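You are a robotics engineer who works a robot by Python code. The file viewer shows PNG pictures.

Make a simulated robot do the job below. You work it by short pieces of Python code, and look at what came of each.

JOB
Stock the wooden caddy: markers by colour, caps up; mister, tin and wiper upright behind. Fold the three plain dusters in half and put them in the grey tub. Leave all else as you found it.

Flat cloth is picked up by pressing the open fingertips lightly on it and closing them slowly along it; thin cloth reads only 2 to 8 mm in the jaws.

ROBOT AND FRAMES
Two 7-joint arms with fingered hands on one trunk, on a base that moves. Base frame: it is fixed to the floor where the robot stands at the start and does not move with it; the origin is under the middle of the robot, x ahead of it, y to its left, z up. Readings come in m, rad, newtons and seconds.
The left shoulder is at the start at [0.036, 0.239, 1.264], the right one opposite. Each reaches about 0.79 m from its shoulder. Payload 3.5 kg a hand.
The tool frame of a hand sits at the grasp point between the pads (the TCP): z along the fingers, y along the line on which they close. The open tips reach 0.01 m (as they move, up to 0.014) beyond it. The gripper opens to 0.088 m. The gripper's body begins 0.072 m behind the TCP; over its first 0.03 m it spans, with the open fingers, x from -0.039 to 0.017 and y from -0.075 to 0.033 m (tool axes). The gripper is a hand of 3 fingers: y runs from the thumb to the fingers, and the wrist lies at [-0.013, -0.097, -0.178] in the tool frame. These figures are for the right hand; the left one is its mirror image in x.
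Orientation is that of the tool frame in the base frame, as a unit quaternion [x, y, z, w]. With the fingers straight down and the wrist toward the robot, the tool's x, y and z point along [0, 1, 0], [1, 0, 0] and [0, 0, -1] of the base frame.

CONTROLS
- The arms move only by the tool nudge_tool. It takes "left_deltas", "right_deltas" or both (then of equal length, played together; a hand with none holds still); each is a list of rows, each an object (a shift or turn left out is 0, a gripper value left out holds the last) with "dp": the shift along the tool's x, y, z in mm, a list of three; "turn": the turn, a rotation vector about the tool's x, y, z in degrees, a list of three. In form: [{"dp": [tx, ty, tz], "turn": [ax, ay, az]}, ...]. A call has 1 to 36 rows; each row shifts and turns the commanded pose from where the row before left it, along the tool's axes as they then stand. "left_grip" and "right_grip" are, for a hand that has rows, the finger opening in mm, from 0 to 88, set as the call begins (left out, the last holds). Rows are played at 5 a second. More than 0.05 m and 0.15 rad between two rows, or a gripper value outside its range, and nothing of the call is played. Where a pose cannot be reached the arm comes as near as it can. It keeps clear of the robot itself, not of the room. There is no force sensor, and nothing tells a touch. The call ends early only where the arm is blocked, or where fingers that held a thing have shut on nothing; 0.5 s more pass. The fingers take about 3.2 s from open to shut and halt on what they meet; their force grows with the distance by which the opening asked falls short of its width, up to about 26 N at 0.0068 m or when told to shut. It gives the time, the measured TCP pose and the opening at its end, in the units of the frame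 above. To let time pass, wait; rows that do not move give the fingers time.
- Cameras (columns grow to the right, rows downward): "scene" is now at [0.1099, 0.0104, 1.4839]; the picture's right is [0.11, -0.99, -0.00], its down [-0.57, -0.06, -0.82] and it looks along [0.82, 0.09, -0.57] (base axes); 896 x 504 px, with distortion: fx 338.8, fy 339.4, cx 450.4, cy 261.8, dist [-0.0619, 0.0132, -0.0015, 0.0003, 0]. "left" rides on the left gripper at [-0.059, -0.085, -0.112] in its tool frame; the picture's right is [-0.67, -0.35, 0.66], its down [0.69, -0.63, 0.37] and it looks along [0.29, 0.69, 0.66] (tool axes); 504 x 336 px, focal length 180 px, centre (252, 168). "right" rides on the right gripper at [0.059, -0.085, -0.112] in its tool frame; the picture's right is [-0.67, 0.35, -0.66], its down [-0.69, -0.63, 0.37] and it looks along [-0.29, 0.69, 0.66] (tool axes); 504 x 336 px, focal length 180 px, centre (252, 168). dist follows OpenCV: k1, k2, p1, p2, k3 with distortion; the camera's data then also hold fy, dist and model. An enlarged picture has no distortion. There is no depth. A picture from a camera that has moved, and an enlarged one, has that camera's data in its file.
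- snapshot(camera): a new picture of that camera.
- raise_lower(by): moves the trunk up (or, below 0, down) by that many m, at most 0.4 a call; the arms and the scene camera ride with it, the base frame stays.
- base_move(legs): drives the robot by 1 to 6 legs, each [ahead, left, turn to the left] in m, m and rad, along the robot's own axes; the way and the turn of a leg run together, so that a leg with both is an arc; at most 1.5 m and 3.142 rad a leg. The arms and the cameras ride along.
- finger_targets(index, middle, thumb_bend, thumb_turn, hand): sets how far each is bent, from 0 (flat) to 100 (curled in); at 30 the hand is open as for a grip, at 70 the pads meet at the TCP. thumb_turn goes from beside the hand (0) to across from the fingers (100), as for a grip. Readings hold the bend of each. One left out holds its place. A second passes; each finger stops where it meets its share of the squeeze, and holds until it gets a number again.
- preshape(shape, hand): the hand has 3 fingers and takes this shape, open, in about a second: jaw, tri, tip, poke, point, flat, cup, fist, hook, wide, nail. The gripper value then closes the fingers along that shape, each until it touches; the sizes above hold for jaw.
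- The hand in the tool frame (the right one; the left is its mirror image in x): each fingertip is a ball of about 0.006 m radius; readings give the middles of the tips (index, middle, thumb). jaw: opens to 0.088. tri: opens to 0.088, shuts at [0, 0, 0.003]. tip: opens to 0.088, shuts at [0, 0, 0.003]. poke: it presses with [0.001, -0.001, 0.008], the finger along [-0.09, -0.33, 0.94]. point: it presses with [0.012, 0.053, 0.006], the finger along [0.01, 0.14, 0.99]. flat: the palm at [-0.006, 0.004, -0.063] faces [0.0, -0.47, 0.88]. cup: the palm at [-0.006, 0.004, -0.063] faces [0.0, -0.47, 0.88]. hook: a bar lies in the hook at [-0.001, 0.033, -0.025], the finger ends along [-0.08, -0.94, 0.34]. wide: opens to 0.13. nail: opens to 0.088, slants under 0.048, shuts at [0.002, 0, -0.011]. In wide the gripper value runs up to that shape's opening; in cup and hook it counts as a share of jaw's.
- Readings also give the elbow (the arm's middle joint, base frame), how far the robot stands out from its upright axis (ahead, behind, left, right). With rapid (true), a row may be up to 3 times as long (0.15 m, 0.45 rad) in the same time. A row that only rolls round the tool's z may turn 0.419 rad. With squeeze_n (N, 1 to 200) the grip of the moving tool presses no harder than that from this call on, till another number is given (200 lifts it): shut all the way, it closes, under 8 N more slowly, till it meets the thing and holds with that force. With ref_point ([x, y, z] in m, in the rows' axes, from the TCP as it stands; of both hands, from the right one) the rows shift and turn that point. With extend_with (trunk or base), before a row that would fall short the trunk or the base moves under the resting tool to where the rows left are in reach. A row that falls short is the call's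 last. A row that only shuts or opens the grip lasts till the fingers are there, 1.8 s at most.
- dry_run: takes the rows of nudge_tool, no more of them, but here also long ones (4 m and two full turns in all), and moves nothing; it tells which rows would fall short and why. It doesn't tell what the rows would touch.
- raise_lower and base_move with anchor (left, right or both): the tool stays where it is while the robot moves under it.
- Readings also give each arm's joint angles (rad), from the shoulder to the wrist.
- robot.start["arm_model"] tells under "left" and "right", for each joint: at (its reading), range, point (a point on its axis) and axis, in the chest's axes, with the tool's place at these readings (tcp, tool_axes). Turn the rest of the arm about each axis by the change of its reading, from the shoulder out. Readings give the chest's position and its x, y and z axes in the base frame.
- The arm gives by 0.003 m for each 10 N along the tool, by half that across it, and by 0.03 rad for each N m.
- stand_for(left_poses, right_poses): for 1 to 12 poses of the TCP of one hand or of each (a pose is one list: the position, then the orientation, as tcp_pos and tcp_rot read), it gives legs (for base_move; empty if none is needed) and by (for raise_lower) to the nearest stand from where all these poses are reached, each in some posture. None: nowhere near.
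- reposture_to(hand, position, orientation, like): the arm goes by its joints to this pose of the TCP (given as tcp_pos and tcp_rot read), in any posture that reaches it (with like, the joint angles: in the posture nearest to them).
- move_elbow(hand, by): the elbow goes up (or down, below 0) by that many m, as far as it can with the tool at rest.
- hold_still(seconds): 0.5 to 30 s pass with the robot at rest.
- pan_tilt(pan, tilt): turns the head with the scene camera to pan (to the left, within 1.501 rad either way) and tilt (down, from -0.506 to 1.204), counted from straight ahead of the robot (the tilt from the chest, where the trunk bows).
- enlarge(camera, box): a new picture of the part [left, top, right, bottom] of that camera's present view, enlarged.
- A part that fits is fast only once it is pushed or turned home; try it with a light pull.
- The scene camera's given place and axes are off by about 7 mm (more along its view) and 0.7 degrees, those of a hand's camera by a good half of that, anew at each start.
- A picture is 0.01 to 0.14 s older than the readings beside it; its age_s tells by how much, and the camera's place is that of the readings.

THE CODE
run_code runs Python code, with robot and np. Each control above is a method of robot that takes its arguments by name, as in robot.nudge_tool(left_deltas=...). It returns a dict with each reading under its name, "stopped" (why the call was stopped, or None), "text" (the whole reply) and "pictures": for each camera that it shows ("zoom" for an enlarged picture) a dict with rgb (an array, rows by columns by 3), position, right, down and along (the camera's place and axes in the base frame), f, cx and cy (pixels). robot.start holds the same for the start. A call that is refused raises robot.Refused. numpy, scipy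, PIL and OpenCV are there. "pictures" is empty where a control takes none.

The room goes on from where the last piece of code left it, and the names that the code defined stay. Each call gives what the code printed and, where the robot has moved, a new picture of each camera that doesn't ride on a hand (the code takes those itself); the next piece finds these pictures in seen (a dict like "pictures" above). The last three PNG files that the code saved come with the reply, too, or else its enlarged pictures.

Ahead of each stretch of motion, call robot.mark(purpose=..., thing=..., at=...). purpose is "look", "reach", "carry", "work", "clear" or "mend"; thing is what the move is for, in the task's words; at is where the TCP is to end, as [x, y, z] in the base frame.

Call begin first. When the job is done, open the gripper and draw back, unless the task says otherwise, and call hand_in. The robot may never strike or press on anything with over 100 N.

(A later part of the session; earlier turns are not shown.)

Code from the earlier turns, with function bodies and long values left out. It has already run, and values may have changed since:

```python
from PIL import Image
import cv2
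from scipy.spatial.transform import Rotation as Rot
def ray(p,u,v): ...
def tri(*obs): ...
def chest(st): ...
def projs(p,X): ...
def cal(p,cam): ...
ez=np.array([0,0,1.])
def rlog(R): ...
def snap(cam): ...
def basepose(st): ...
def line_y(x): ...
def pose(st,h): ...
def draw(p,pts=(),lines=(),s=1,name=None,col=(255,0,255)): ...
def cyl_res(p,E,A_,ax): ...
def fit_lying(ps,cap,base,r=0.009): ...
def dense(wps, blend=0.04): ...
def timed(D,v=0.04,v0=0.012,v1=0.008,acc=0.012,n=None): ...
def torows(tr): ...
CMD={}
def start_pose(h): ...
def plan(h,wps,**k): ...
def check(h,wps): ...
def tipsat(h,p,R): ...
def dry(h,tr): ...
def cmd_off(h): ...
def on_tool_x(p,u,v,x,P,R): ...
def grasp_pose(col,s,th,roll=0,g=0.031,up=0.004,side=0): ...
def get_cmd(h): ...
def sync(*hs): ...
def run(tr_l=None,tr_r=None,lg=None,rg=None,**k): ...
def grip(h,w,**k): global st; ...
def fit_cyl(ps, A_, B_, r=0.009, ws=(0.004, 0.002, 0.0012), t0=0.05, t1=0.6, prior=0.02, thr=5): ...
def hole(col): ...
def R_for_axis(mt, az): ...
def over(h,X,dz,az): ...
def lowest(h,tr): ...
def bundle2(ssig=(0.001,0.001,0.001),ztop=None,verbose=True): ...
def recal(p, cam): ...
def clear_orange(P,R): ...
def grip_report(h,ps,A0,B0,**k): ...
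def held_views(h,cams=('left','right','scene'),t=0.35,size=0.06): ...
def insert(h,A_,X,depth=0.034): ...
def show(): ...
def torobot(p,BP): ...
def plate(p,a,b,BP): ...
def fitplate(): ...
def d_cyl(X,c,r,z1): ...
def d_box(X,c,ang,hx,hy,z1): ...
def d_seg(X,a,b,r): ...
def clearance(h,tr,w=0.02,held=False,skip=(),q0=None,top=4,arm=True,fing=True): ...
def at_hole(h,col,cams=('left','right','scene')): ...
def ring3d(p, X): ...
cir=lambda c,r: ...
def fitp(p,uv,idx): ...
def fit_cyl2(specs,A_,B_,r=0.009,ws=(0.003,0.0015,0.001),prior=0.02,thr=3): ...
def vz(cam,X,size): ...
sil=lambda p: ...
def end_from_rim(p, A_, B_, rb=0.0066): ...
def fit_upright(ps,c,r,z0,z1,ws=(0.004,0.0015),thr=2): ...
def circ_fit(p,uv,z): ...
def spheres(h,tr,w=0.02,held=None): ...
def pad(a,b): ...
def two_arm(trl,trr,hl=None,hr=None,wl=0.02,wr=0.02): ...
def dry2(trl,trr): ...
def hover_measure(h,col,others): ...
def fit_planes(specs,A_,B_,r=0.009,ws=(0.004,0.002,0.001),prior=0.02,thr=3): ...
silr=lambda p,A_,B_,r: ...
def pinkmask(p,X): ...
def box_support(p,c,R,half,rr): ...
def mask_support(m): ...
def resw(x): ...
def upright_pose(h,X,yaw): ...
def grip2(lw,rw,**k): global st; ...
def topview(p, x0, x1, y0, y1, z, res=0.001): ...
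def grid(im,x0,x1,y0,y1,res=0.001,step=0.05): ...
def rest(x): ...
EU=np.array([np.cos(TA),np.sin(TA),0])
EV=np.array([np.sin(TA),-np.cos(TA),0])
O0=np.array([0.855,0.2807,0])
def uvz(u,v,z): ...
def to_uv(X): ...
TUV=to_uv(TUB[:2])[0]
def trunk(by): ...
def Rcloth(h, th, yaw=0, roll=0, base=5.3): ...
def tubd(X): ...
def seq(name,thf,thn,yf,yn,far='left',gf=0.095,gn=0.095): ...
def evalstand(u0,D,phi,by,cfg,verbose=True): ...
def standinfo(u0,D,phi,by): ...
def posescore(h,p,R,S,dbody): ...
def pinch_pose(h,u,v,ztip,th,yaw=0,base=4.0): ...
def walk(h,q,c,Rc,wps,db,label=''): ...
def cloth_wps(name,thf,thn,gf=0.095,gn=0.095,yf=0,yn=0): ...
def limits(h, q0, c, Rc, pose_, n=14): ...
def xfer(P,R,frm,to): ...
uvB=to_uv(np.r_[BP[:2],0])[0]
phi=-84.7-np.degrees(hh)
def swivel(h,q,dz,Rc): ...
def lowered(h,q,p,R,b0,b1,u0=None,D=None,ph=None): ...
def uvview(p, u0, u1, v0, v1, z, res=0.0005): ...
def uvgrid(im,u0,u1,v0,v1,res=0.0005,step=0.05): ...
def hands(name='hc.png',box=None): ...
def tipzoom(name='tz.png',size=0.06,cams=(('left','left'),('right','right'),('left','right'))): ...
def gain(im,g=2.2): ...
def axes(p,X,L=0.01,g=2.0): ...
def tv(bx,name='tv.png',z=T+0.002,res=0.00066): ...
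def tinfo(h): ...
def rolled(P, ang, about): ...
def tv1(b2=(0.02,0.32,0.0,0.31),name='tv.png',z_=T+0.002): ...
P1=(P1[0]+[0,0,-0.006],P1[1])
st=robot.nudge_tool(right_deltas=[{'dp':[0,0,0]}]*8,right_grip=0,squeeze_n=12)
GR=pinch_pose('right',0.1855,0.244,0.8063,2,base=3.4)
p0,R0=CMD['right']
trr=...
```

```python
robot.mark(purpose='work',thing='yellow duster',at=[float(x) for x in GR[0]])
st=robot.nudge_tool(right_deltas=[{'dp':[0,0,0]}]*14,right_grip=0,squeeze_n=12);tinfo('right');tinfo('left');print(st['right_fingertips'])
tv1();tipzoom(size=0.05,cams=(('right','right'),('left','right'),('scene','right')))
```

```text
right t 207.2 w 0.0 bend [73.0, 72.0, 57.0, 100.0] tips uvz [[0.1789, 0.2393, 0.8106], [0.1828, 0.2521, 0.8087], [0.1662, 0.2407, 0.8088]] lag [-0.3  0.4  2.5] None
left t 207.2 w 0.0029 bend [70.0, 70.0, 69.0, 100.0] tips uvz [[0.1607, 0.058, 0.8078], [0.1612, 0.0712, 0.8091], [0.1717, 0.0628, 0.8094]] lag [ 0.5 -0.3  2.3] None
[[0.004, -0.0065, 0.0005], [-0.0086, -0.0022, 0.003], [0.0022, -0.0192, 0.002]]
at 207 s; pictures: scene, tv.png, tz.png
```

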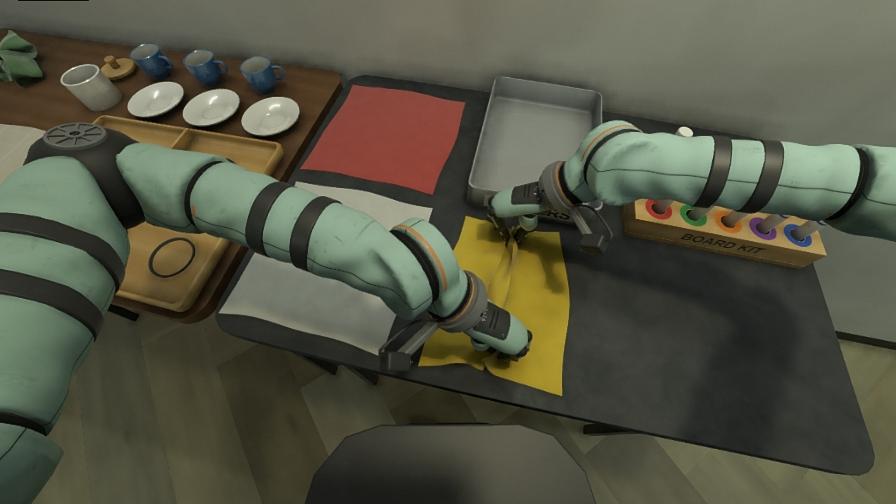

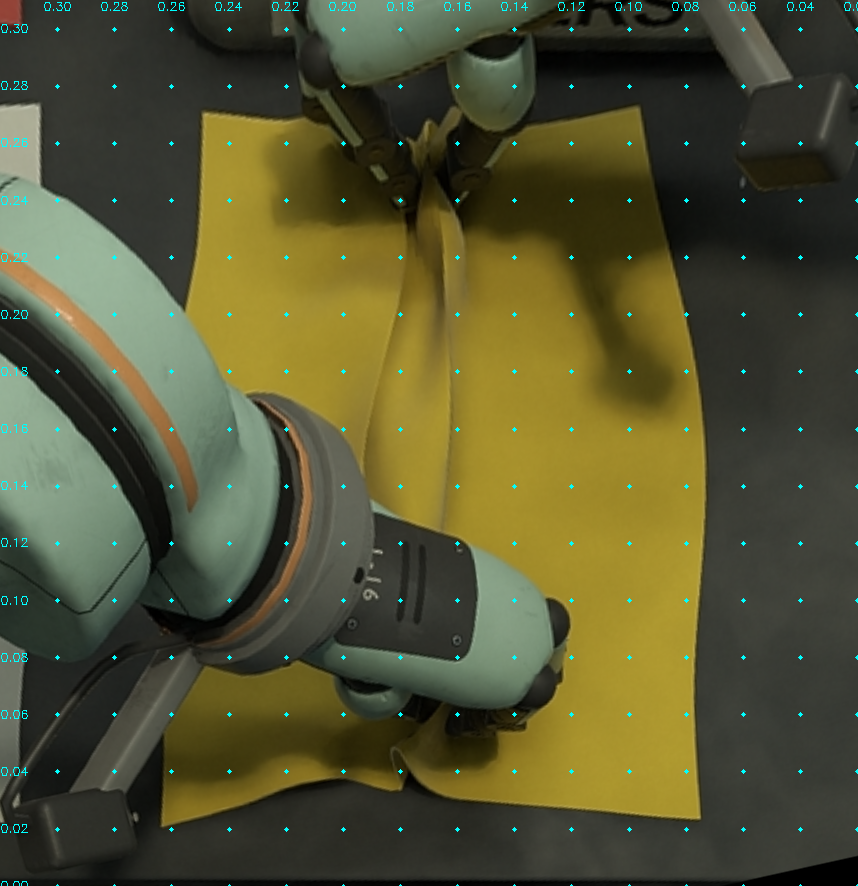

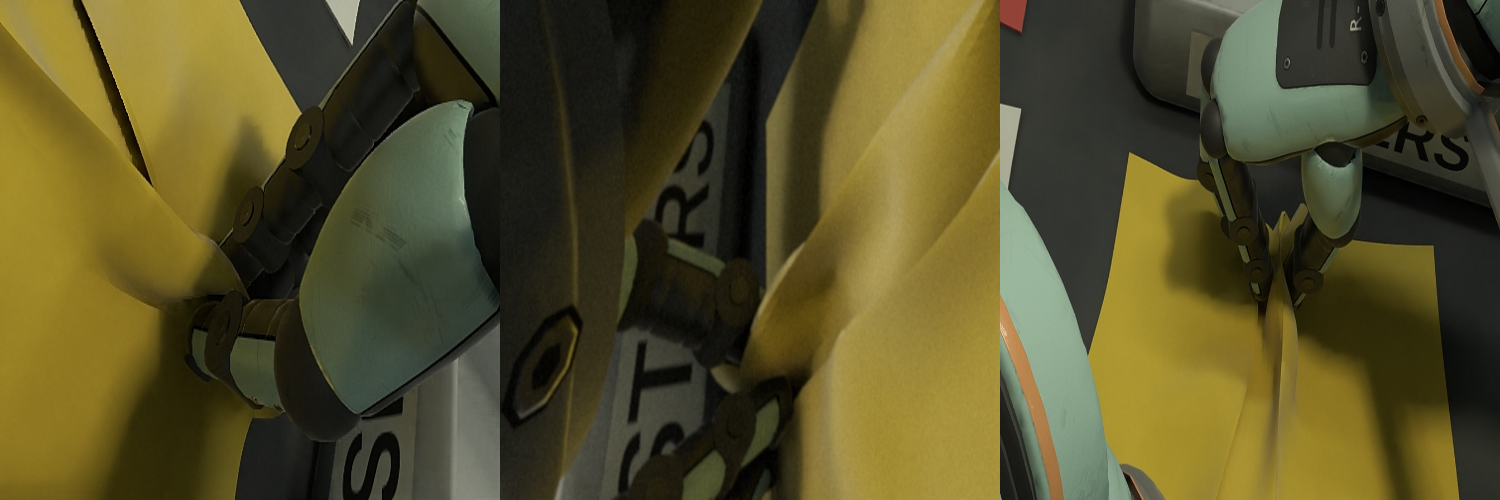

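```python
pl_,Rl=CMD['left'];pr,Rr=CMD['right']
trl=plan('left',[(pl_+[0,0,0.165]+EV*0.002,Rl)],v=0.025,v0=0.006,acc=0.006)
trr=plan('right',[(pr+[0,0,0.155]-EV*0.001,Rr)],v=0.025,v0=0.006,acc=0.006,n=len(trl)-1)
clearance('left',trl,0.0);clearance('right',trr,0.0)
if dry2(trl,trr):
    robot.mark(purpose='work',thing='yellow duster',at=[float(x) for x in trr[-1][0]])
    run(trl,trr);tinfo('left');tinfo('right');hands()
```

```text
left rows 11 ikerr 0.000 marg 0.24 [('table', -1, 'ttip', 0), ('tray', 118, 'elbow', 0), ('tub', 195, 'flange', 0), ('caddy', 254, 'mPIP', 1)]
right rows 11 ikerr 0.000 marg 0.47 [('table', -1, 'ttip', 0), ('tub', 29, 'mPIP', 0), ('m_red', 66, 'fore', 0), ('m_green', 83, 'fore', 0)]
t 209.8 rows 11 stopped None chest [1.0078, 0.4922, 1.0847]
  left [1.0269 0.2313 0.9738] err mm [ 0.1 -1.2  0.3] deg [ 0.06 -0.12  0.08] w 0.0026 elb [1.416, 0.267, 1.165] q [1.894, 0.792, -1.269, 2.262, 1.96, -0.944, 0.319]
  right [1.0621 0.0557 0.9643] err mm [ 0.  -0.3  0.4] deg [-0.07 -0.14  0.11] w 0.0 elb [0.676, 0.094, 1.143] q [1.672, 1.229, -1.23, 2.046, 2.072, -1.026, 0.117]
  ! ["left joints allow a turn about the tool's z of: [1.222, -1.571]", "right joints allow a turn about the tool's z of: [1.92, -1.222]"]
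left t 209.8 w 0.0026 bend [70.0, 71.0, 69.0, 100.0] tips uvz [[0.1602, 0.0609, 0.9708], [0.1606, 0.0734, 0.9723], [0.1711, 0.0661, 0.9727]] lag [ 0.1 -1.2  0.3] None
right t 209.8 w 0.0 bend [73.0, 73.0, 57.0, 100.0] tips uvz [[0.1791, 0.239, 0.9635], [0.181, 0.2522, 0.9622], [0.1662, 0.2413, 0.9618]] lag [ 0.  -0.3  0.4] None
at 210 s; pictures: scene, hc.png
```

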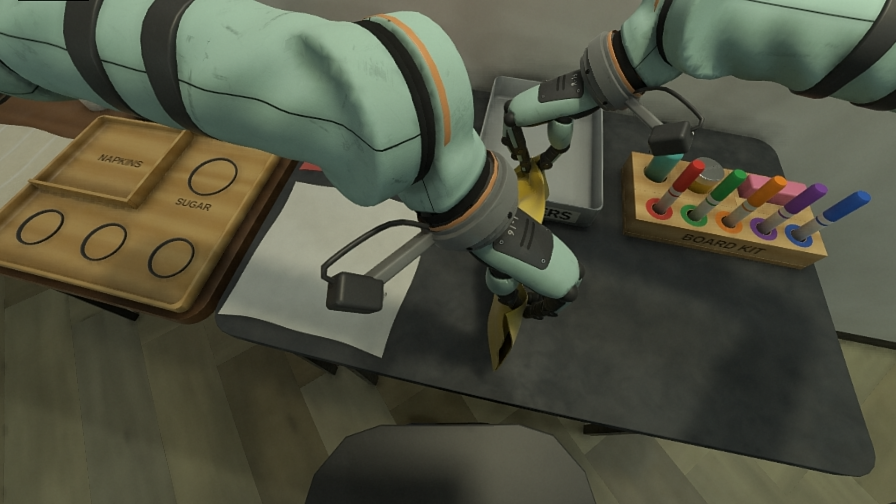

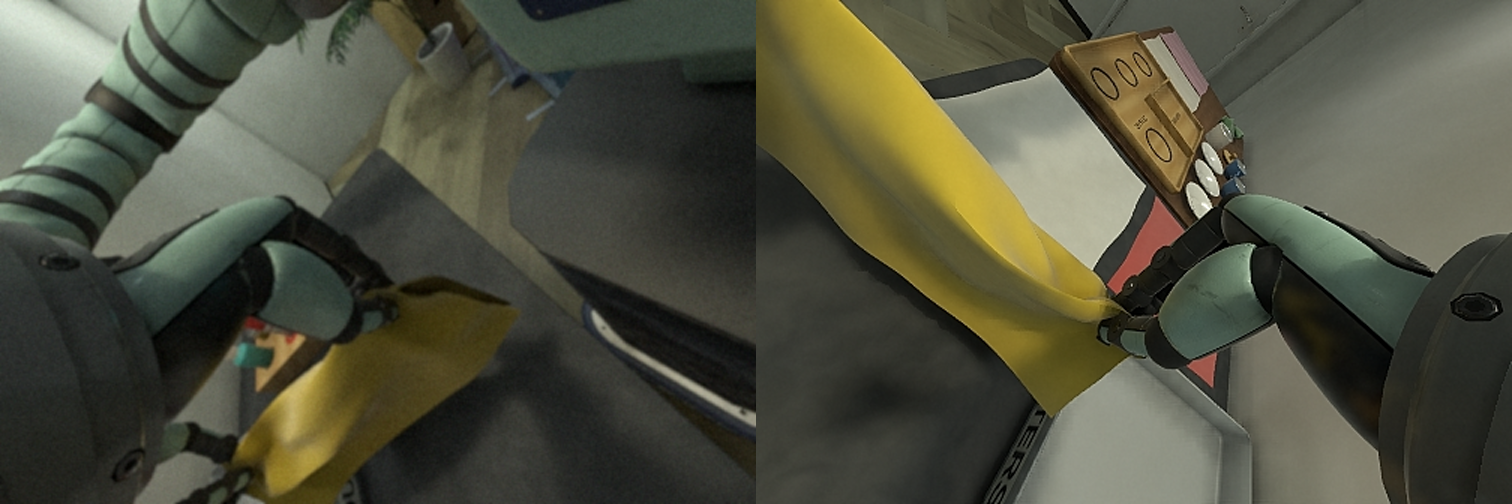

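```python
def sideview(p,u,v0,v1,z0,z1,res=0.0005):
    vs=np.arange(v0,v1,res);zs=np.arange(z1,z0,-res);G=np.stack(np.meshgrid(vs,zs),-1).reshape(-1,2)
    X=O0+u*EU+G[:,:1]*EV+G[:,1:]*ez;X[:,2]=G[:,1];uv=projs(p,X);uv[((X-p['position'])@p['along'])<0.01]=-10
    uv=uv.reshape(len(zs),len(vs),2).astype(np.float32);im=cv2.remap(np.asarray(p['rgb']).astype(np.uint8),uv[...,0],uv[...,1],cv2.INTER_LINEAR).copy()
    for v in np.arange(np.ceil(v0/.02)*.02,v1,.02):
        for z in np.arange(np.ceil(z0/.02)*.02,z1,.02): cv2.circle(im,(int((v-v0)/res),int((z1-z)/res)),1,(0,255,255),-1)
    for v in np.arange(np.ceil(v0/.04)*.04,v1,.04): cv2.putText(im,'%.2f'%v,(int((v-v0)/res)-14,10),0,0.4,(0,255,255),1)
    for z in np.arange(np.ceil(z0/.02)*.02,z1,.02): cv2.putText(im,'%.2f'%z,(0,int((z1-z)/res)+4),0,0.4,(0,255,255),1)
    return im
def sv(u,v0,v1,z0=0.83,z1=1.02):
    Image.fromarray(np.hstack([sideview(cal(snap(h),h),u,v0,v1,z0,z1) for h in('left','right')])).save('sv.png')
sv(0.168,-0.02,0.32)
za=vz('scene',uvz(0.168,0.04,0.92),0.05);zb=vz('left',uvz(0.168,0.035,0.92),0.06)
Image.fromarray(gain(za['rgb'],1.8)).save('a.png');Image.fromarray(gain(zb['rgb'],1.8)).resize((1008,672),Image.LANCZOS).save('b.png')
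```

```text
at 211 s; pictures: sv.png, a.png, b.png
```

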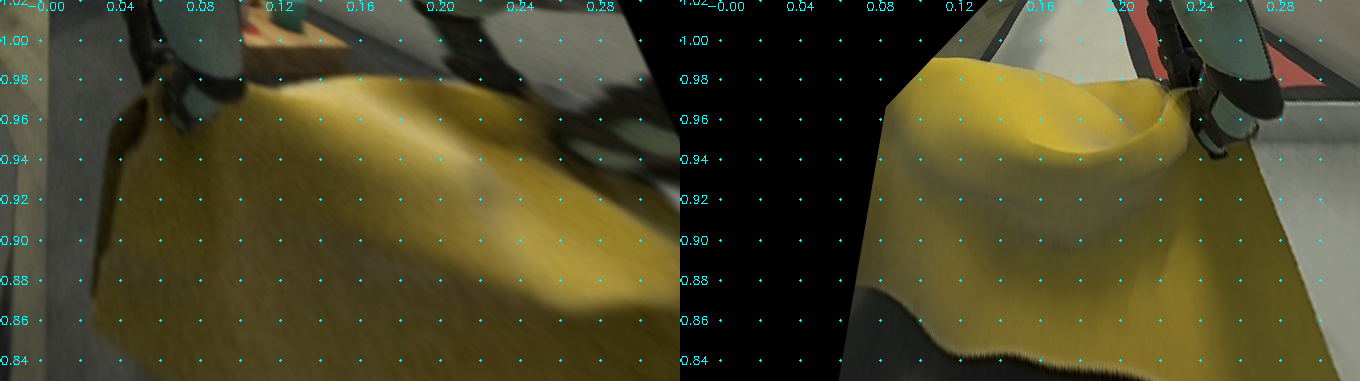

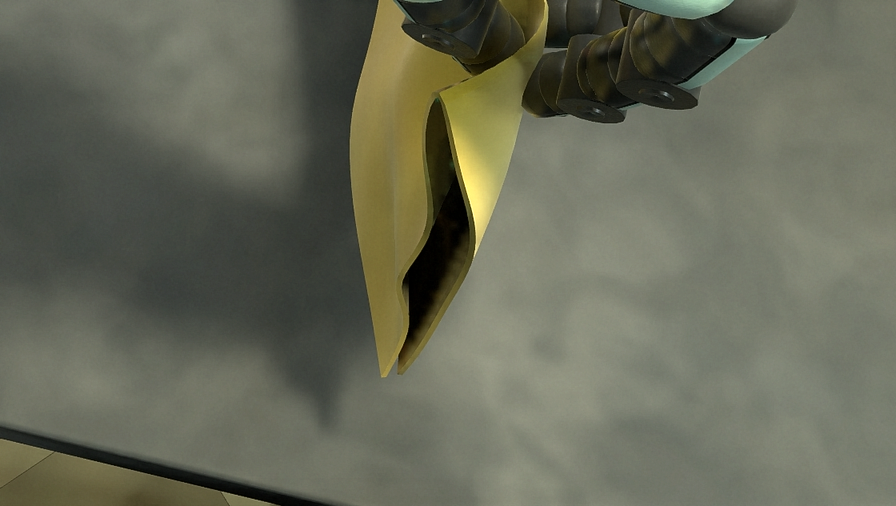

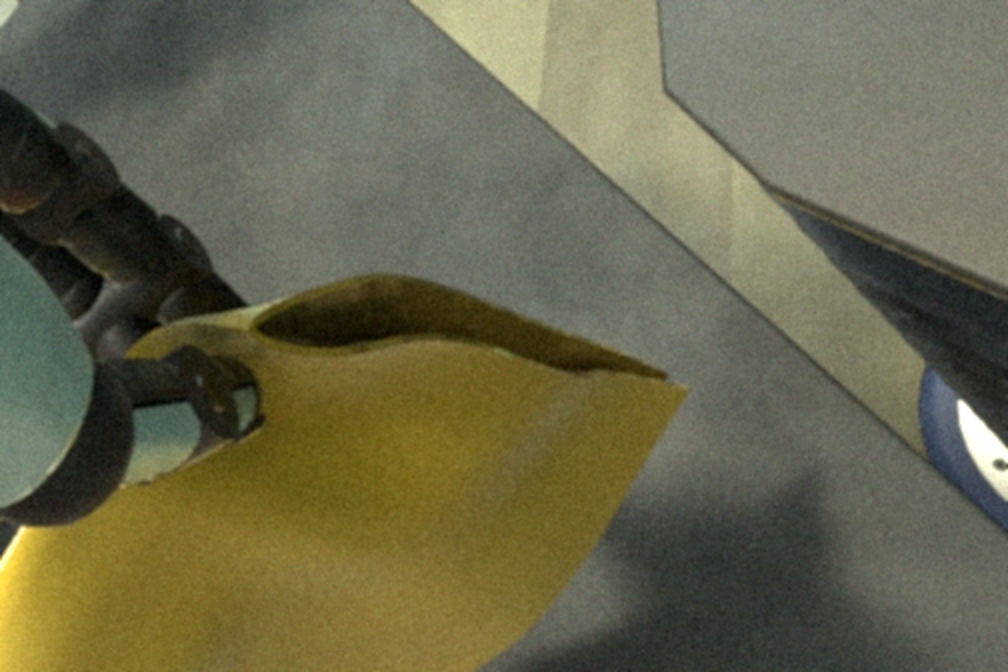

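```python
X,e=tri((za,385,376),(zb,344,195));print('near corner +u flap',to_uv(X).round(4),X[2].round(4),e.round(4))
X,e=tri((za,401,373),(zb,334,188));print('near corner -u flap',to_uv(X).round(4),X[2].round(4),e.round(4))
def tcp_at(h,u,v,z,th,yaw=0,roll=0,base=5.3,off=(0,0,0.003)):
    R=Rcloth(h,th,yaw,roll,base);X=uvz(u,v,z);return X-R@np.array(off),R
def pinch_off(h): 
    ft=np.array(st[h+'_fingertips']);return (ft[2]+(ft[0]+ft[1])/2)/2
c,Rc=chest(st)
gap,lg_,S,db,c2,Rc2=standinfo(uvB[0],-uvB[1],phi,-0.17)
for h,v,ths in(('right',0.532,(10,15,20,25)),('left',0.354,(0,4,8))):
    for th in ths:
        o=pinch_off(h);wp=[tcp_at(h,0.085,v,0.975,th,off=o),tcp_at(h,0.08,v,0.895,th,off=o),tcp_at(h,0.17,v,0.815,th,off=o),tcp_at(h,0.21,v,0.85,th,off=o)]
        walk(h,np.array(st[h+'_joint angles']),c,Rc,wp,db,'th%d'%th)
print(pinch_off('left'),pinch_off('right'))
```

```text
near corner +u flap [[0.1704 0.0245]] 0.8605 [0.0003 0.0003]
near corner -u flap [[0.1674 0.0251]] 0.8648 [0.0003 0.0003]
th10 r ERR0.014 0.29/0.1/b139/wall32 | ERR0.012 0.14/0.1/b151/wall32 | ERR0.033 0.08/0.1/b161/tub19 | ERR0.038 0.05/0.1/b155/tub3
th15 r 0.42/0.4/b142/wall47 | 0.44/0.4/b144/tub45 | ERR0.017 0.42/0.1/b155/tub19 | ERR0.023 0.36/0.1/b152/tub2
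th20 r 0.53/0.7/b139/wall56 | 0.54/0.7/b142/tub45 | 0.59/0.2/b144/tub19 | ERR0.007 0.57/0.2/b161/tub1
th25 r 0.53/0.9/b143/wall56 | 0.64/0.9/b164/miste42 | 0.70/0.6/b142/tub19 | 0.77/0.5/b162/tub0
th0 l ERR0.015 0.24/0.1/b70/m_red99 | ERR0.015 0.19/0.1/b87/tub40 | ERR0.007 0.26/0.2/b109/tub38 | 0.37/0.6/b138/tub7
th4 l 0.29/0.2/b69/m_red98 | 0.24/0.2/b99/tub40 | 0.37/0.4/b128/tub38 | 0.53/0.8/b134/tub7
th8 l 0.34/0.6/b69/m_red98 | 0.40/0.6/b125/tub39 | 0.46/0.7/b132/tub35 | 0.64/0.9/b146/tub7
[0.0016 0.0007 0.0017] [-0.0006 -0.0123  0.0016]
at 211 s; pictures: none, as the robot has not moved
```

```python
OFF={h:pinch_off(h) for h in('left','right')}
def P_(h,u,v,z,th): return tcp_at(h,u,v,z,th,off=OFF[h],roll=ROLL[h])
ROLL={'left':0,'right':0}
for h in OFF: 
    X=pose(st,h)[0]+pose(st,h)[1]@OFF[h];print(h,to_uv(X).round(4),X[2].round(4))
VL,VR=0.356,0.535
wl=[P_('left',0.160,0.085,0.992,3),P_('left',0.10,VL-0.03,0.992,8),P_('left',0.090,VL,0.975,9)]
wr=[P_('right',0.164,0.264,0.982,5),P_('right',0.10,VR-0.03,0.982,22),P_('right',0.090,VR,0.965,24)]
def plan2(wl,wr,blend=0.03,**k):
    # both hands in step, through paired waypoints
    Dl=[CMD['left']]+wl;Dr=[CMD['right']]+wr;n=len(Dl)
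    from scipy.spatial.transform import Slerp
    from scipy.ndimage import gaussian_filter1d
    seg=[max(np.linalg.norm(D[i+1][0]-D[i][0]) for D in(Dl,Dr))+1e-4 for i in range(n-1)]
    seg=[max(s,max(np.linalg.norm(rlog(D[i+1][1]@D[i][1].T)) for D in(Dl,Dr))*0.28) for i,s in enumerate(seg)]
    S=np.r_[0,np.cumsum(seg)];v=k.get('v',0.035);v0=k.get('v0',0.008);v1=k.get('v1',0.006);acc=k.get('acc',0.008)
    N=1
    while True:
        stp=np.minimum(np.minimum(v0+acc*np.arange(N),v1+acc*np.arange(N)[::-1]),v)
        if stp.sum()>=S[-1]: break
        N+=1
    ss=np.r_[0,np.cumsum(stp)]*S[-1]/stp.sum();ss[-1]=S[-1];out=[]
    for D in(Dl,Dr):
        Pp=np.array([d[0] for d in D]);sl=Slerp(S,Rot.from_matrix([d[1] for d in D]));tr=[]
        for s in ss:
            w=min(blend/2,s,S[-1]-s);q=np.linspace(s-w,s+w,9).clip(0,S[-1])
            tr.append((np.array([np.interp(q,S,Pp[:,j]).mean() for j in range(3)]),sl(np.clip(s,0,S[-1])).as_matrix()))
        out.append(tr)
    return out
trl,trr=plan2(wl,wr)
clearance('left',trl,0.0);clearance('right',trr,0.0);two_arm(trl,trr)
print([round(float(np.linalg.norm((a[0]+a[1]@OFF['left'])-(b[0]+b[1]@OFF['right']))),4) for a,b in zip(trl,trr)])
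if dry2(trl,trr):
    robot.mark(purpose='carry',thing='yellow duster',at=[float(x) for x in trr[-1][0]])
    run(trl,trr);tinfo('left');tinfo('right');hands()
```

```text
left [[0.1657 0.0666]] 0.9721
right [[0.1731 0.2435]] 0.9623
left rows 13 ikerr 0.000 marg 0.25 [('m_red', 109, 'iPIP', 13), ('mister', 113, 'mDIP', 13), ('tub', 122, 'itip', 13), ('caddy', 151, 'itip', 13)]
right rows 13 ikerr 0.000 marg 0.48 [('wall', 54, 'mtip', 13), ('mister', 112, 'cam', 13), ('tub', 112, 'mtip', 0), ('m_green', 122, 'fore', 13)]
arm-arm mm 60 row 13 of 13
[0.1781, 0.1784, 0.179, 0.1793, 0.1793, 0.1793, 0.1793, 0.1793, 0.1793, 0.1793, 0.1793, 0.1793, 0.1793, 0.1793]
t 214.6 rows 13 stopped None chest [1.0072, 0.491, 1.0854]
  left [ 0.9789 -0.0648  0.9769] err mm [ 0.8 -1.2  0.4] deg [ 0.23 -0.07 -0.09] w 0.0026 elb [1.22, 0.209, 1.123] q [1.937, 0.084, -1.124, 0.642, 2.306, -1.388, -0.557]
  right [ 1.0058 -0.2422  0.9664] err mm [-0.4 -0.9  0.1] deg [0.05 0.24 0.12] w 0.0 elb [0.766, 0.064, 1.101] q [1.611, 0.88, -1.037, 0.838, 2.225, -1.276, -0.922]
  ! ["left joints allow a turn about the tool's z of: [0.0, -1.222]", "right joints allow a turn about the tool's z of: [0.698, -0.175]"]
left t 214.6 w 0.0026 bend [70.0, 71.0, 69.0, 100.0] tips uvz [[0.0851, 0.3519, 0.9731], [0.0857, 0.3642, 0.9762], [0.0961, 0.3565, 0.9762]] lag [ 0.8 -1.2  0.4] None
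right t 214.6 w 0.0 bend [73.0, 73.0, 57.0, 100.0] tips uvz [[0.0953, 0.5312, 0.9643], [0.0977, 0.5439, 0.968], [0.0824, 0.5339, 0.9643]] lag [-0.4 -0.9  0.1] None
at 215 s; pictures: scene, hc.png
```

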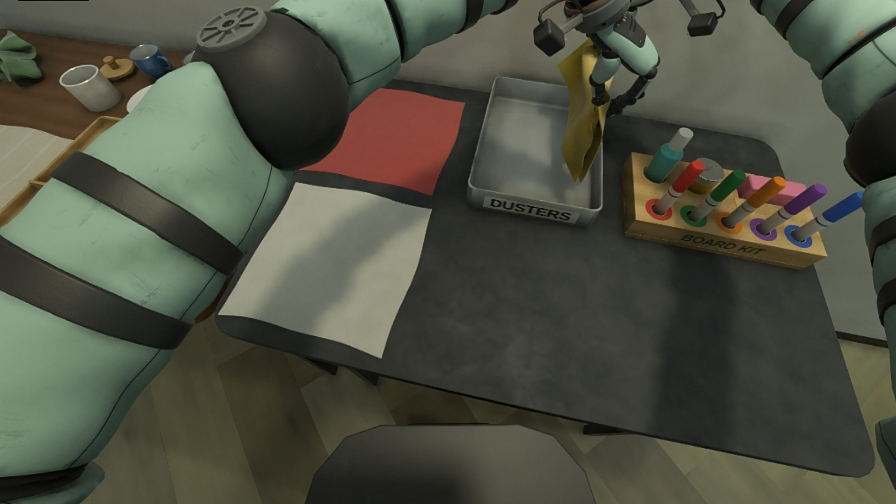

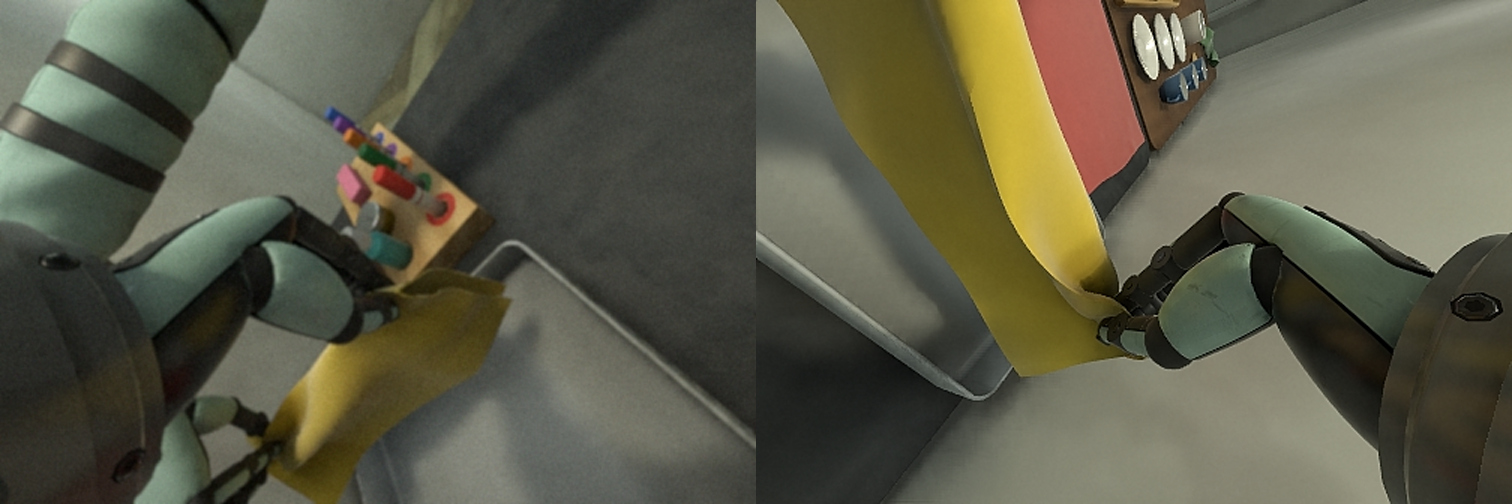

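```python
za=vz('scene',uvz(0.10,0.44,0.9),0.13);zb=vz('left',uvz(0.10,0.45,0.89),0.1);zc=vz('right',uvz(0.09,0.55,0.9),0.07)
def tubl(z=0.85):
    C=[uvz(TUV[0]+a*0.101,TUV[1]+b*0.144,z) for a,b in((1,1),(1,-1),(-1,-1),(-1,1))];return [(C[i]+(C[(i+1)%4]-C[i])*t/8,C[i]+(C[(i+1)%4]-C[i])*(t+0.5)/8) for i in range(4) for t in range(8)]
draw(za,lines=tubl(),s=1.5,name='a.png');Image.fromarray(gain(zb['rgb'],1.5)).resize((1008,672),Image.LANCZOS).save('b.png');Image.fromarray(gain(zc['rgb'],1.3)).resize((1008,672),Image.LANCZOS).save('c.png')
```

```text
at 215 s; pictures: a.png, b.png, c.png
```

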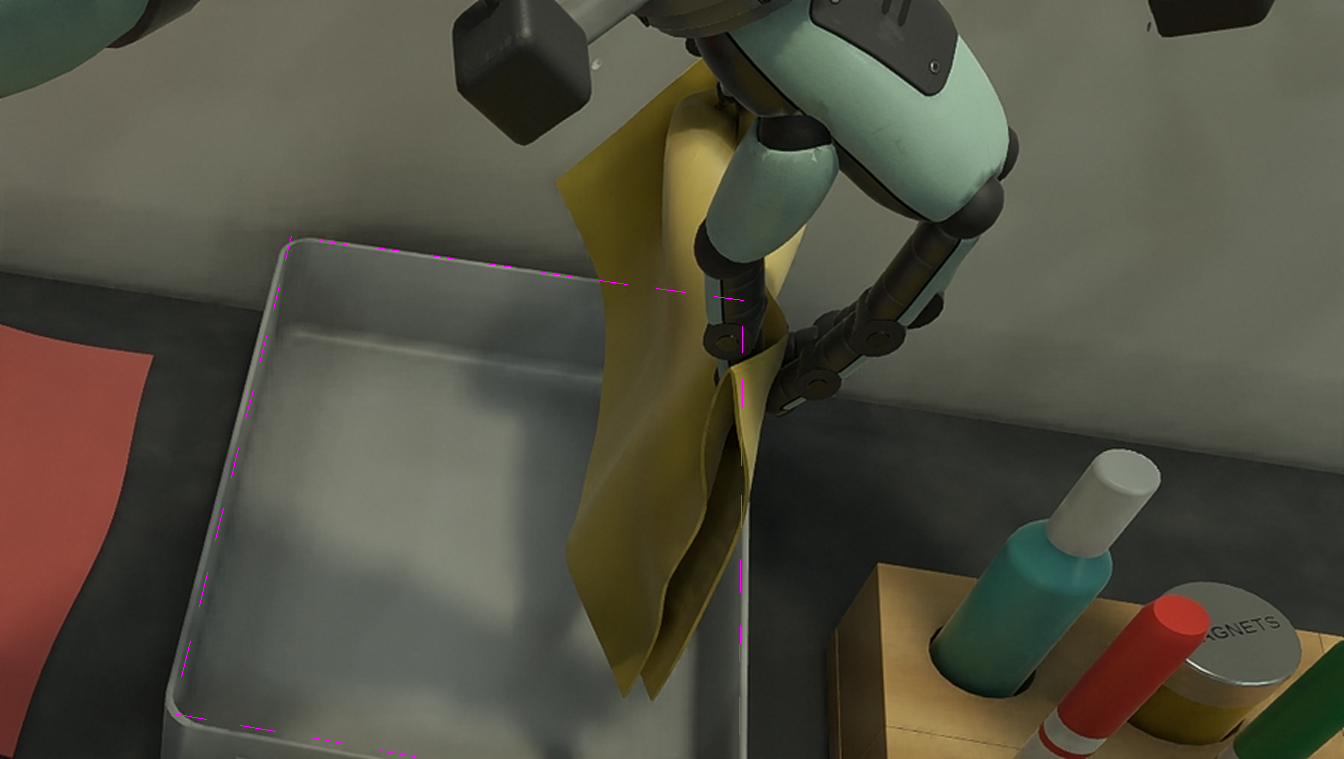

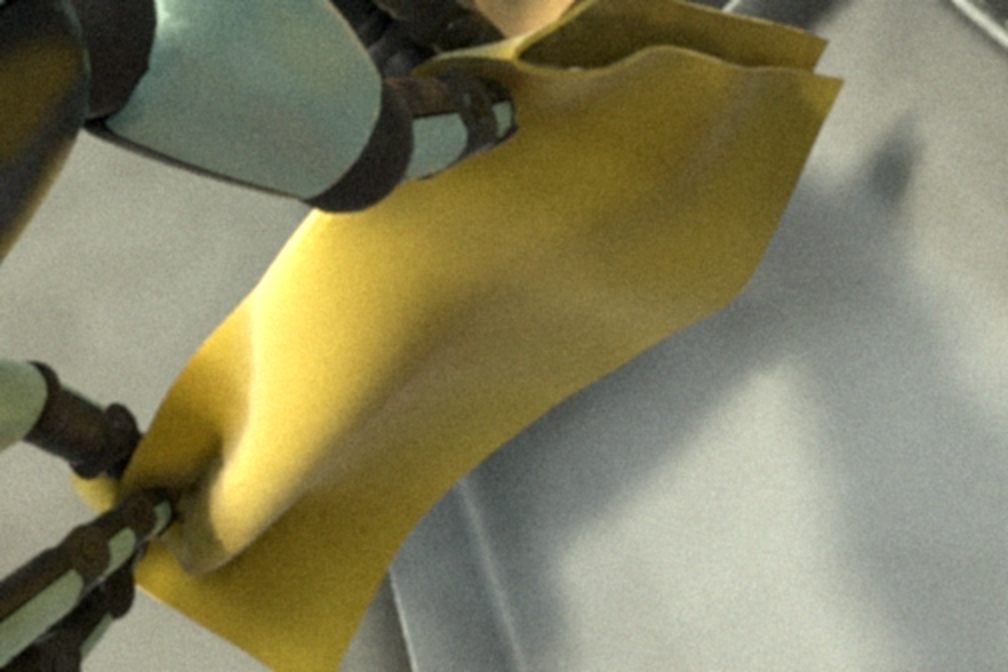

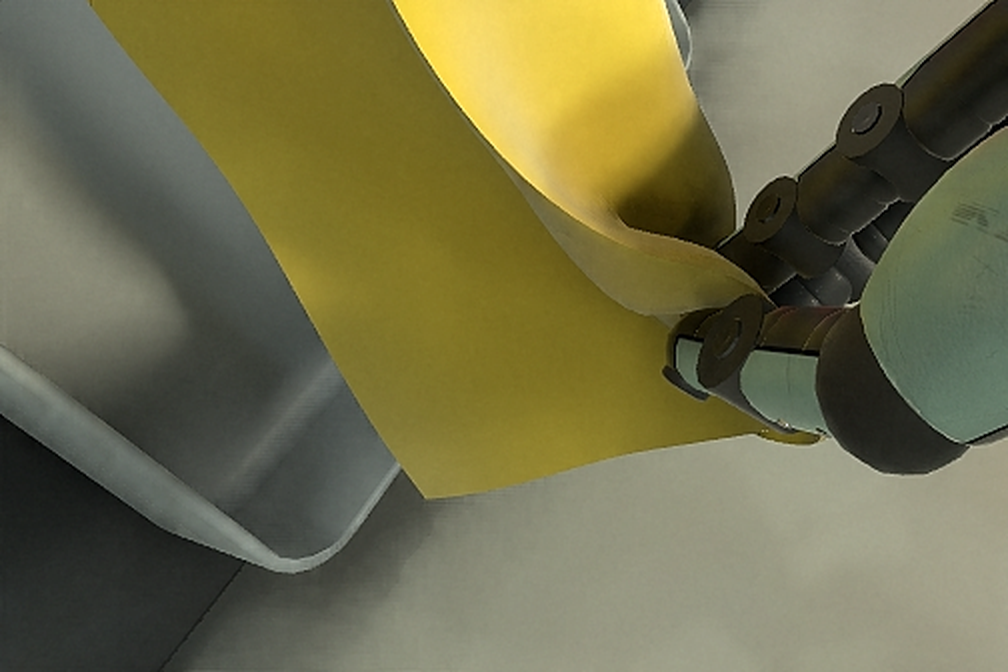

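```python
def on_sphere(p,px,py,C,r):
    o,d=ray(p,px,py);b=d@(C-o);disc=b*b-(np.sum((C-o)**2)-r*r)
    if disc<0: return [o+d*b]
    return [o+d*(b+s*np.sqrt(disc)) for s in(-1,1)]
Cr=pose(st,'right')[0]+pose(st,'right')[1]@OFF['right']
fmt=lambda X:np.r_[to_uv(X)[0],X[2]].round(3)
for r in(0.08,0.09):
    print(r,'+u far',[fmt(X) for X in on_sphere(za,557/1.5,183/1.5,Cr,r)],'-u far',[fmt(X) for X in on_sphere(zc,425/2,498/2,Cr,r)])
print('near',fmt(tri((za,624/1.5,698/1.5),(zb,843/2,79/2))[0]),fmt(tri((za,652/1.5,701/1.5),(zb,828/2,41/2))[0]))
print('kink',fmt(tri((za,565/1.5,552/1.5),(zb,745/2,290/2))[0]))
```

```text
0.08 +u far [array([0.151, 0.489, 0.944]), array([0.144, 0.55 , 0.909])] -u far [array([0.033, 0.483, 0.987]), array([0.06 , 0.56 , 0.895])]
0.09 +u far [array([0.152, 0.473, 0.953]), array([0.143, 0.566, 0.899])] -u far [array([0.03 , 0.475, 0.996]), array([0.063, 0.568, 0.886])]
near [0.094 0.326 0.864] [0.086 0.321 0.87 ]
kink [0.122 0.377 0.879]
at 215 s; pictures: none, as the robot has not moved
```

```python
def Q_(h,u,v,z,th,roll=0):
    R=Rcloth(h,th,0,0,5.3)
    R=Rot.from_rotvec(EV*np.radians(roll)*RS).as_matrix()@R   # roll>0: fingers point toward -u
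    return uvz(u,v,z)-R@OFF[h],R
RS=1
if (Q_('right',0,0,0,0,20)[1][:,2]@EU)>0: RS=-1
print(RS,Q_('right',0,0,0,0,20)[1][:,2]@EU)
wl=[Q_('left',0.078,VL+0.001,0.928,9,0)];wr=[Q_('right',0.085,VR,0.925,24,24)]
trl,trr=plan2(wl,wr,v=0.02)
ql=clearance('left',trl,0.0);qr=clearance('right',trr,0.0);two_arm(trl,trr);print(ql,qr)
if dry2(trl,trr):
    robot.mark(purpose='carry',thing='yellow duster',at=[float(x) for x in trr[-1][0]])
    run(trl,trr);tinfo('left');tinfo('right');hands()
    za=vz('scene',uvz(0.12,0.44,0.87),0.13);draw(za,lines=tubl(),s=1.5,name='a.png')
```

```text
-1 -0.3420201433256686
left rows 8 ikerr 0.000 marg 0.42 [('tub', 74, 'itip', 8), ('m_red', 78, 'mPIP', 8), ('mister', 78, 'mPIP', 8), ('caddy', 107, 'itip', 8)]
right rows 8 ikerr 0.000 marg 0.64 [('wall', 54, 'mtip', 0), ('tub', 75, 'mtip', 8), ('table', 108, 'itip', 8), ('mister', 112, 'cam', 0)]
arm-arm mm 27 row 8 of 8
[ 1.8694  0.0154 -1.1498  0.5899  2.2506 -1.3003 -0.6328] [ 1.7039  0.7197 -1.2535  0.7147  2.0157 -1.3947 -0.8183]
t 216.7 rows 8 stopped None chest [1.0076, 0.4911, 1.0858]
  left [ 0.9674 -0.0675  0.9295] err mm [ 1.2 -1.8  0. ] deg [ 0.31  0.02 -0.09] w 0.0026 elb [1.205, 0.21, 1.097] q [1.871, 0.01, -1.131, 0.579, 2.243, -1.318, -0.63]
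  right [ 1.0007 -0.2426  0.9207] err mm [ 0.  -0.8 -0.4] deg [ 0.01 -0.04 -0.21] w 0.0 elb [0.817, 0.062, 1.109] q [1.712, 0.735, -1.279, 0.737, 2.032, -1.384, -0.808]
  ! ["left joints allow a turn about the tool's z of: [0.0, -1.047]", "right joints allow a turn about the tool's z of: [0.698, -0.175]"]
left t 216.7 w 0.0026 bend [70.0, 71.0, 69.0, 100.0] tips uvz [[0.0734, 0.3535, 0.9257], [0.074, 0.3658, 0.9288], [0.0844, 0.3581, 0.9287]] lag [ 1.2 -1.8  0. ] None
right t 216.7 w 0.0 bend [73.0, 73.0, 57.0, 100.0] tips uvz [[0.09, 0.531, 0.9214], [0.0935, 0.5438, 0.9239], [0.0781, 0.5337, 0.9266]] lag [ 0.  -0.8 -0.4] None
at 217 s; pictures: scene, hc.png, a.png
```

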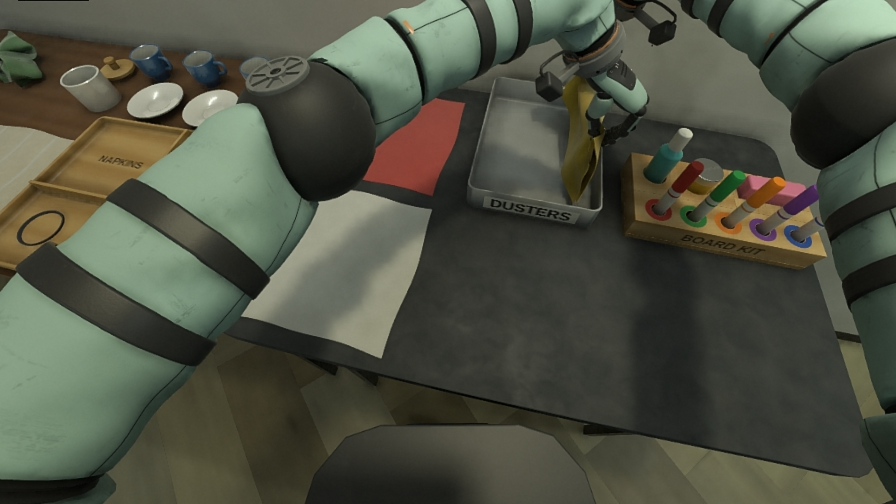

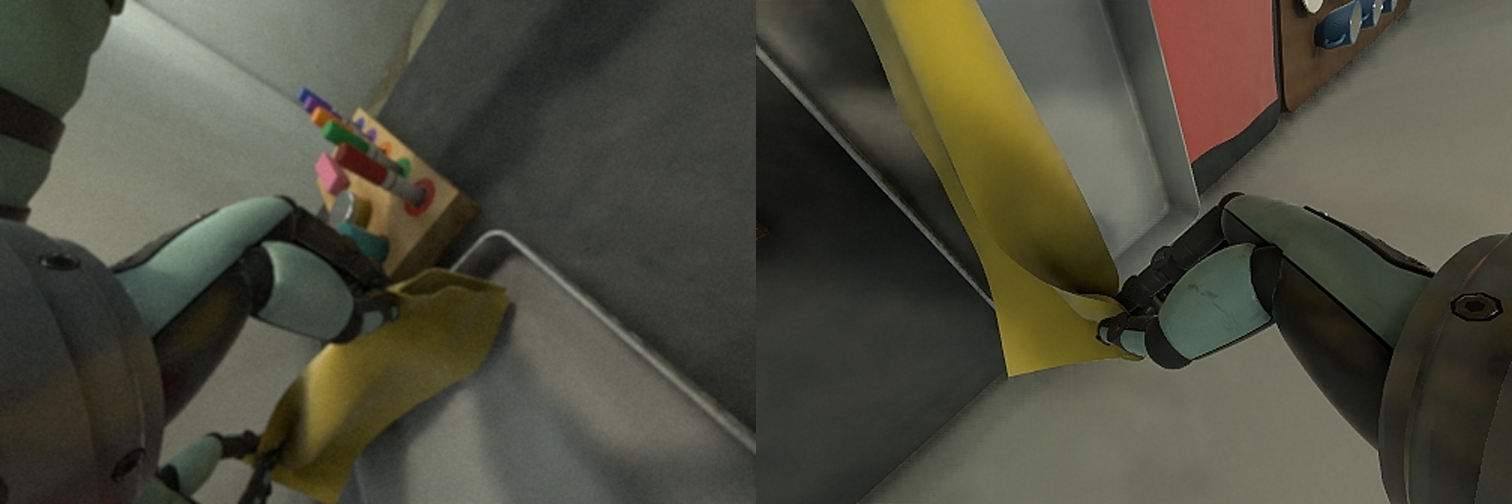

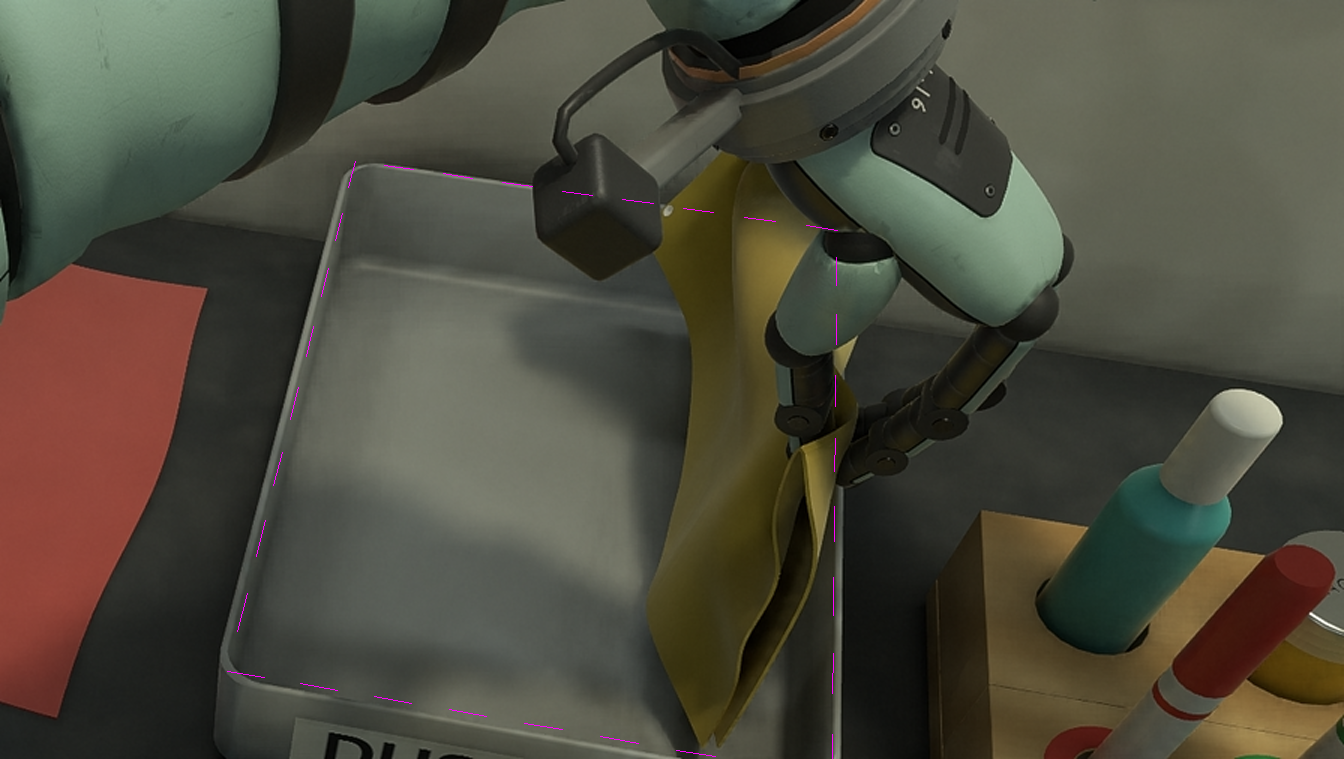

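```python
pL,pR=cal(snap('left'),'left'),cal(snap('right'),'right')
Cr=pose(st,'right')[0]+pose(st,'right')[1]@OFF['right']
for r in(0.08,0.09):
    print(r,'+u far',[fmt(X) for X in on_sphere(pL,337/1.5,504/1.5,Cr,r)],'-u far',[fmt(X) for X in on_sphere(pR,252/1.5,377/1.5,Cr,r)])
print('+u far tri',fmt(tri((pL,337/1.5,504/1.5),(za,648/1.5,240/1.5))[0]))
zb=vz('left',uvz(0.10,0.45,0.85),0.12);Image.fromarray(gain(zb['rgb'],1.5)).resize((1008,672),Image.LANCZOS).save('b.png')
print('near',fmt(tri((za,700/1.5,748/1.5),(pL,511/1.5,295/1.5))[0]),'kink',fmt(tri((za,646/1.5,608/1.5),(pL,477/1.5,372/1.5))[0]))
```

```text
0.08 +u far [array([0.138, 0.481, 0.9  ]), array([0.129, 0.545, 0.859])] -u far [array([0.04 , 0.483, 0.964]), array([0.025, 0.552, 0.874])]
0.09 +u far [array([0.14 , 0.466, 0.91 ]), array([0.127, 0.56 , 0.849])] -u far [array([0.042, 0.475, 0.974]), array([0.023, 0.56 , 0.864])]
+u far tri [0.109 0.681 0.77 ]
near [0.081 0.325 0.82 ] kink [0.106 0.384 0.822]
at 217 s; pictures: b.png
```

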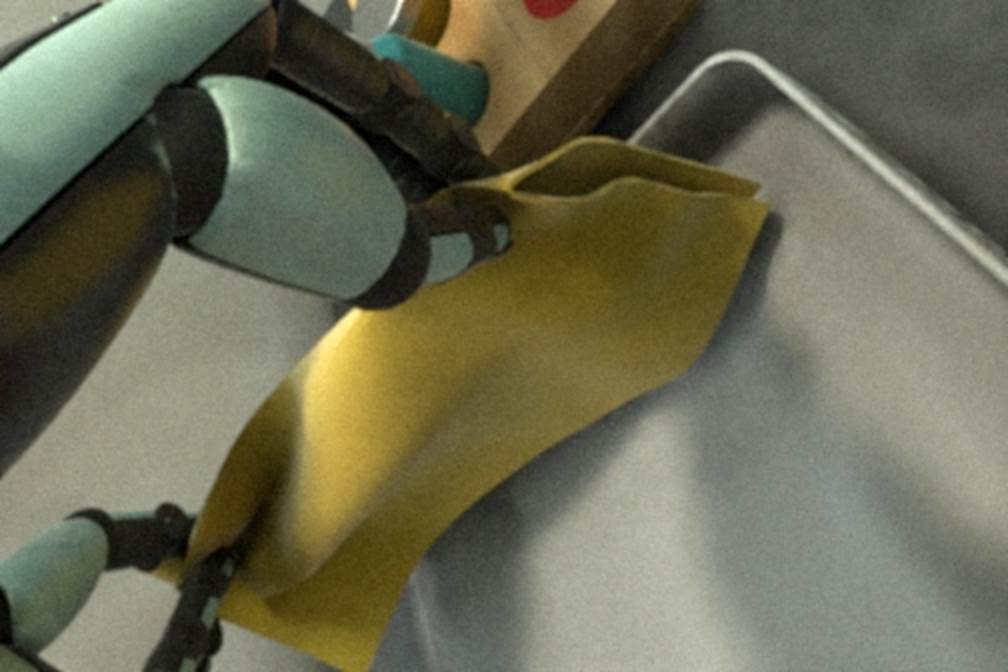

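```python
print([fmt(X) for X in on_sphere(za,645/1.5,232/1.5,Cr,0.085)])
wl=[Q_('left',0.076,VL+0.001,0.912,9,0),Q_('left',0.110,VL+0.001,0.900,8,0),Q_('left',0.145,VL+0.001,0.878,7,0)]
wr=[Q_('right',0.083,VR,0.912,24,24),Q_('right',0.118,VR,0.898,25,22),Q_('right',0.152,VR,0.880,27,16)]
trl,trr=plan2(wl,wr,v=0.014,blend=0.015)
ql=clearance('left',trl,0.0);qr=clearance('right',trr,0.0);two_arm(trl,trr);print(ql,qr)
if dry2(trl,trr):
    robot.mark(purpose='carry',thing='yellow duster',at=[float(x) for x in trr[-1][0]])
    run(trl,trr);tinfo('left');tinfo('right');hands()
    za=vz('scene',uvz(0.14,0.44,0.84),0.13);draw(za,lines=tubl(),s=1.5,name='a.png')
```

```text
[array([0.138, 0.47 , 0.912]), array([0.126, 0.558, 0.854])]
left rows 8 ikerr 0.000 marg 0.40 [('tub', 55, 'itip', 8), ('table', 70, 'itip', 8), ('mister', 75, 'mPIP', 1), ('m_red', 75, 'mPIP', 1)]
right rows 8 ikerr 0.000 marg 0.64 [('tub', 43, 'mtip', 8), ('wall', 54, 'mtip', 1), ('table', 65, 'itip', 8), ('m_red', 93, 'fore', 8)]
arm-arm mm 28 row 0 of 8
[ 1.7041  0.1942 -1.1645  0.8087  2.209  -1.2775 -0.6536] [ 1.6428  0.6126 -1.2522  0.6881  1.9643 -1.146  -0.8754]
t 219.0 rows 8 stopped None chest [1.0077, 0.4912, 1.0858]
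  left [ 1.0344 -0.0603  0.8795] err mm [ 1.5 -0.7 -0. ] deg [-0.14 -0.01 -0.1 ] w 0.0026 elb [1.276, 0.21, 1.067] q [1.719, 0.209, -1.197, 0.829, 2.234, -1.258, -0.656]
  right [ 1.0677 -0.2363  0.8778] err mm [-0.1 -0.8  0.1] deg [-0.21 -0.04 -0.04] w 0.0 elb [0.84, 0.064, 1.078] q [1.637, 0.628, -1.236, 0.723, 1.939, -1.15, -0.852]
  ! ["left joints allow a turn about the tool's z of: [0.175, -1.92]", "right joints allow a turn about the tool's z of: [0.873, -0.175]"]
left t 219.0 w 0.0026 bend [70.0, 71.0, 69.0, 100.0] tips uvz [[0.1407, 0.3524, 0.8758], [0.1414, 0.3648, 0.8786], [0.1517, 0.3571, 0.8787]] lag [ 1.5 -0.7 -0. ] None
right t 219.0 w 0.0 bend [73.0, 73.0, 57.0, 100.0] tips uvz [[0.1572, 0.5311, 0.8774], [0.1606, 0.5436, 0.881], [0.1448, 0.5338, 0.881]] lag [-0.1 -0.8  0.1] None
at 219 s; pictures: scene, hc.png, a.png
```

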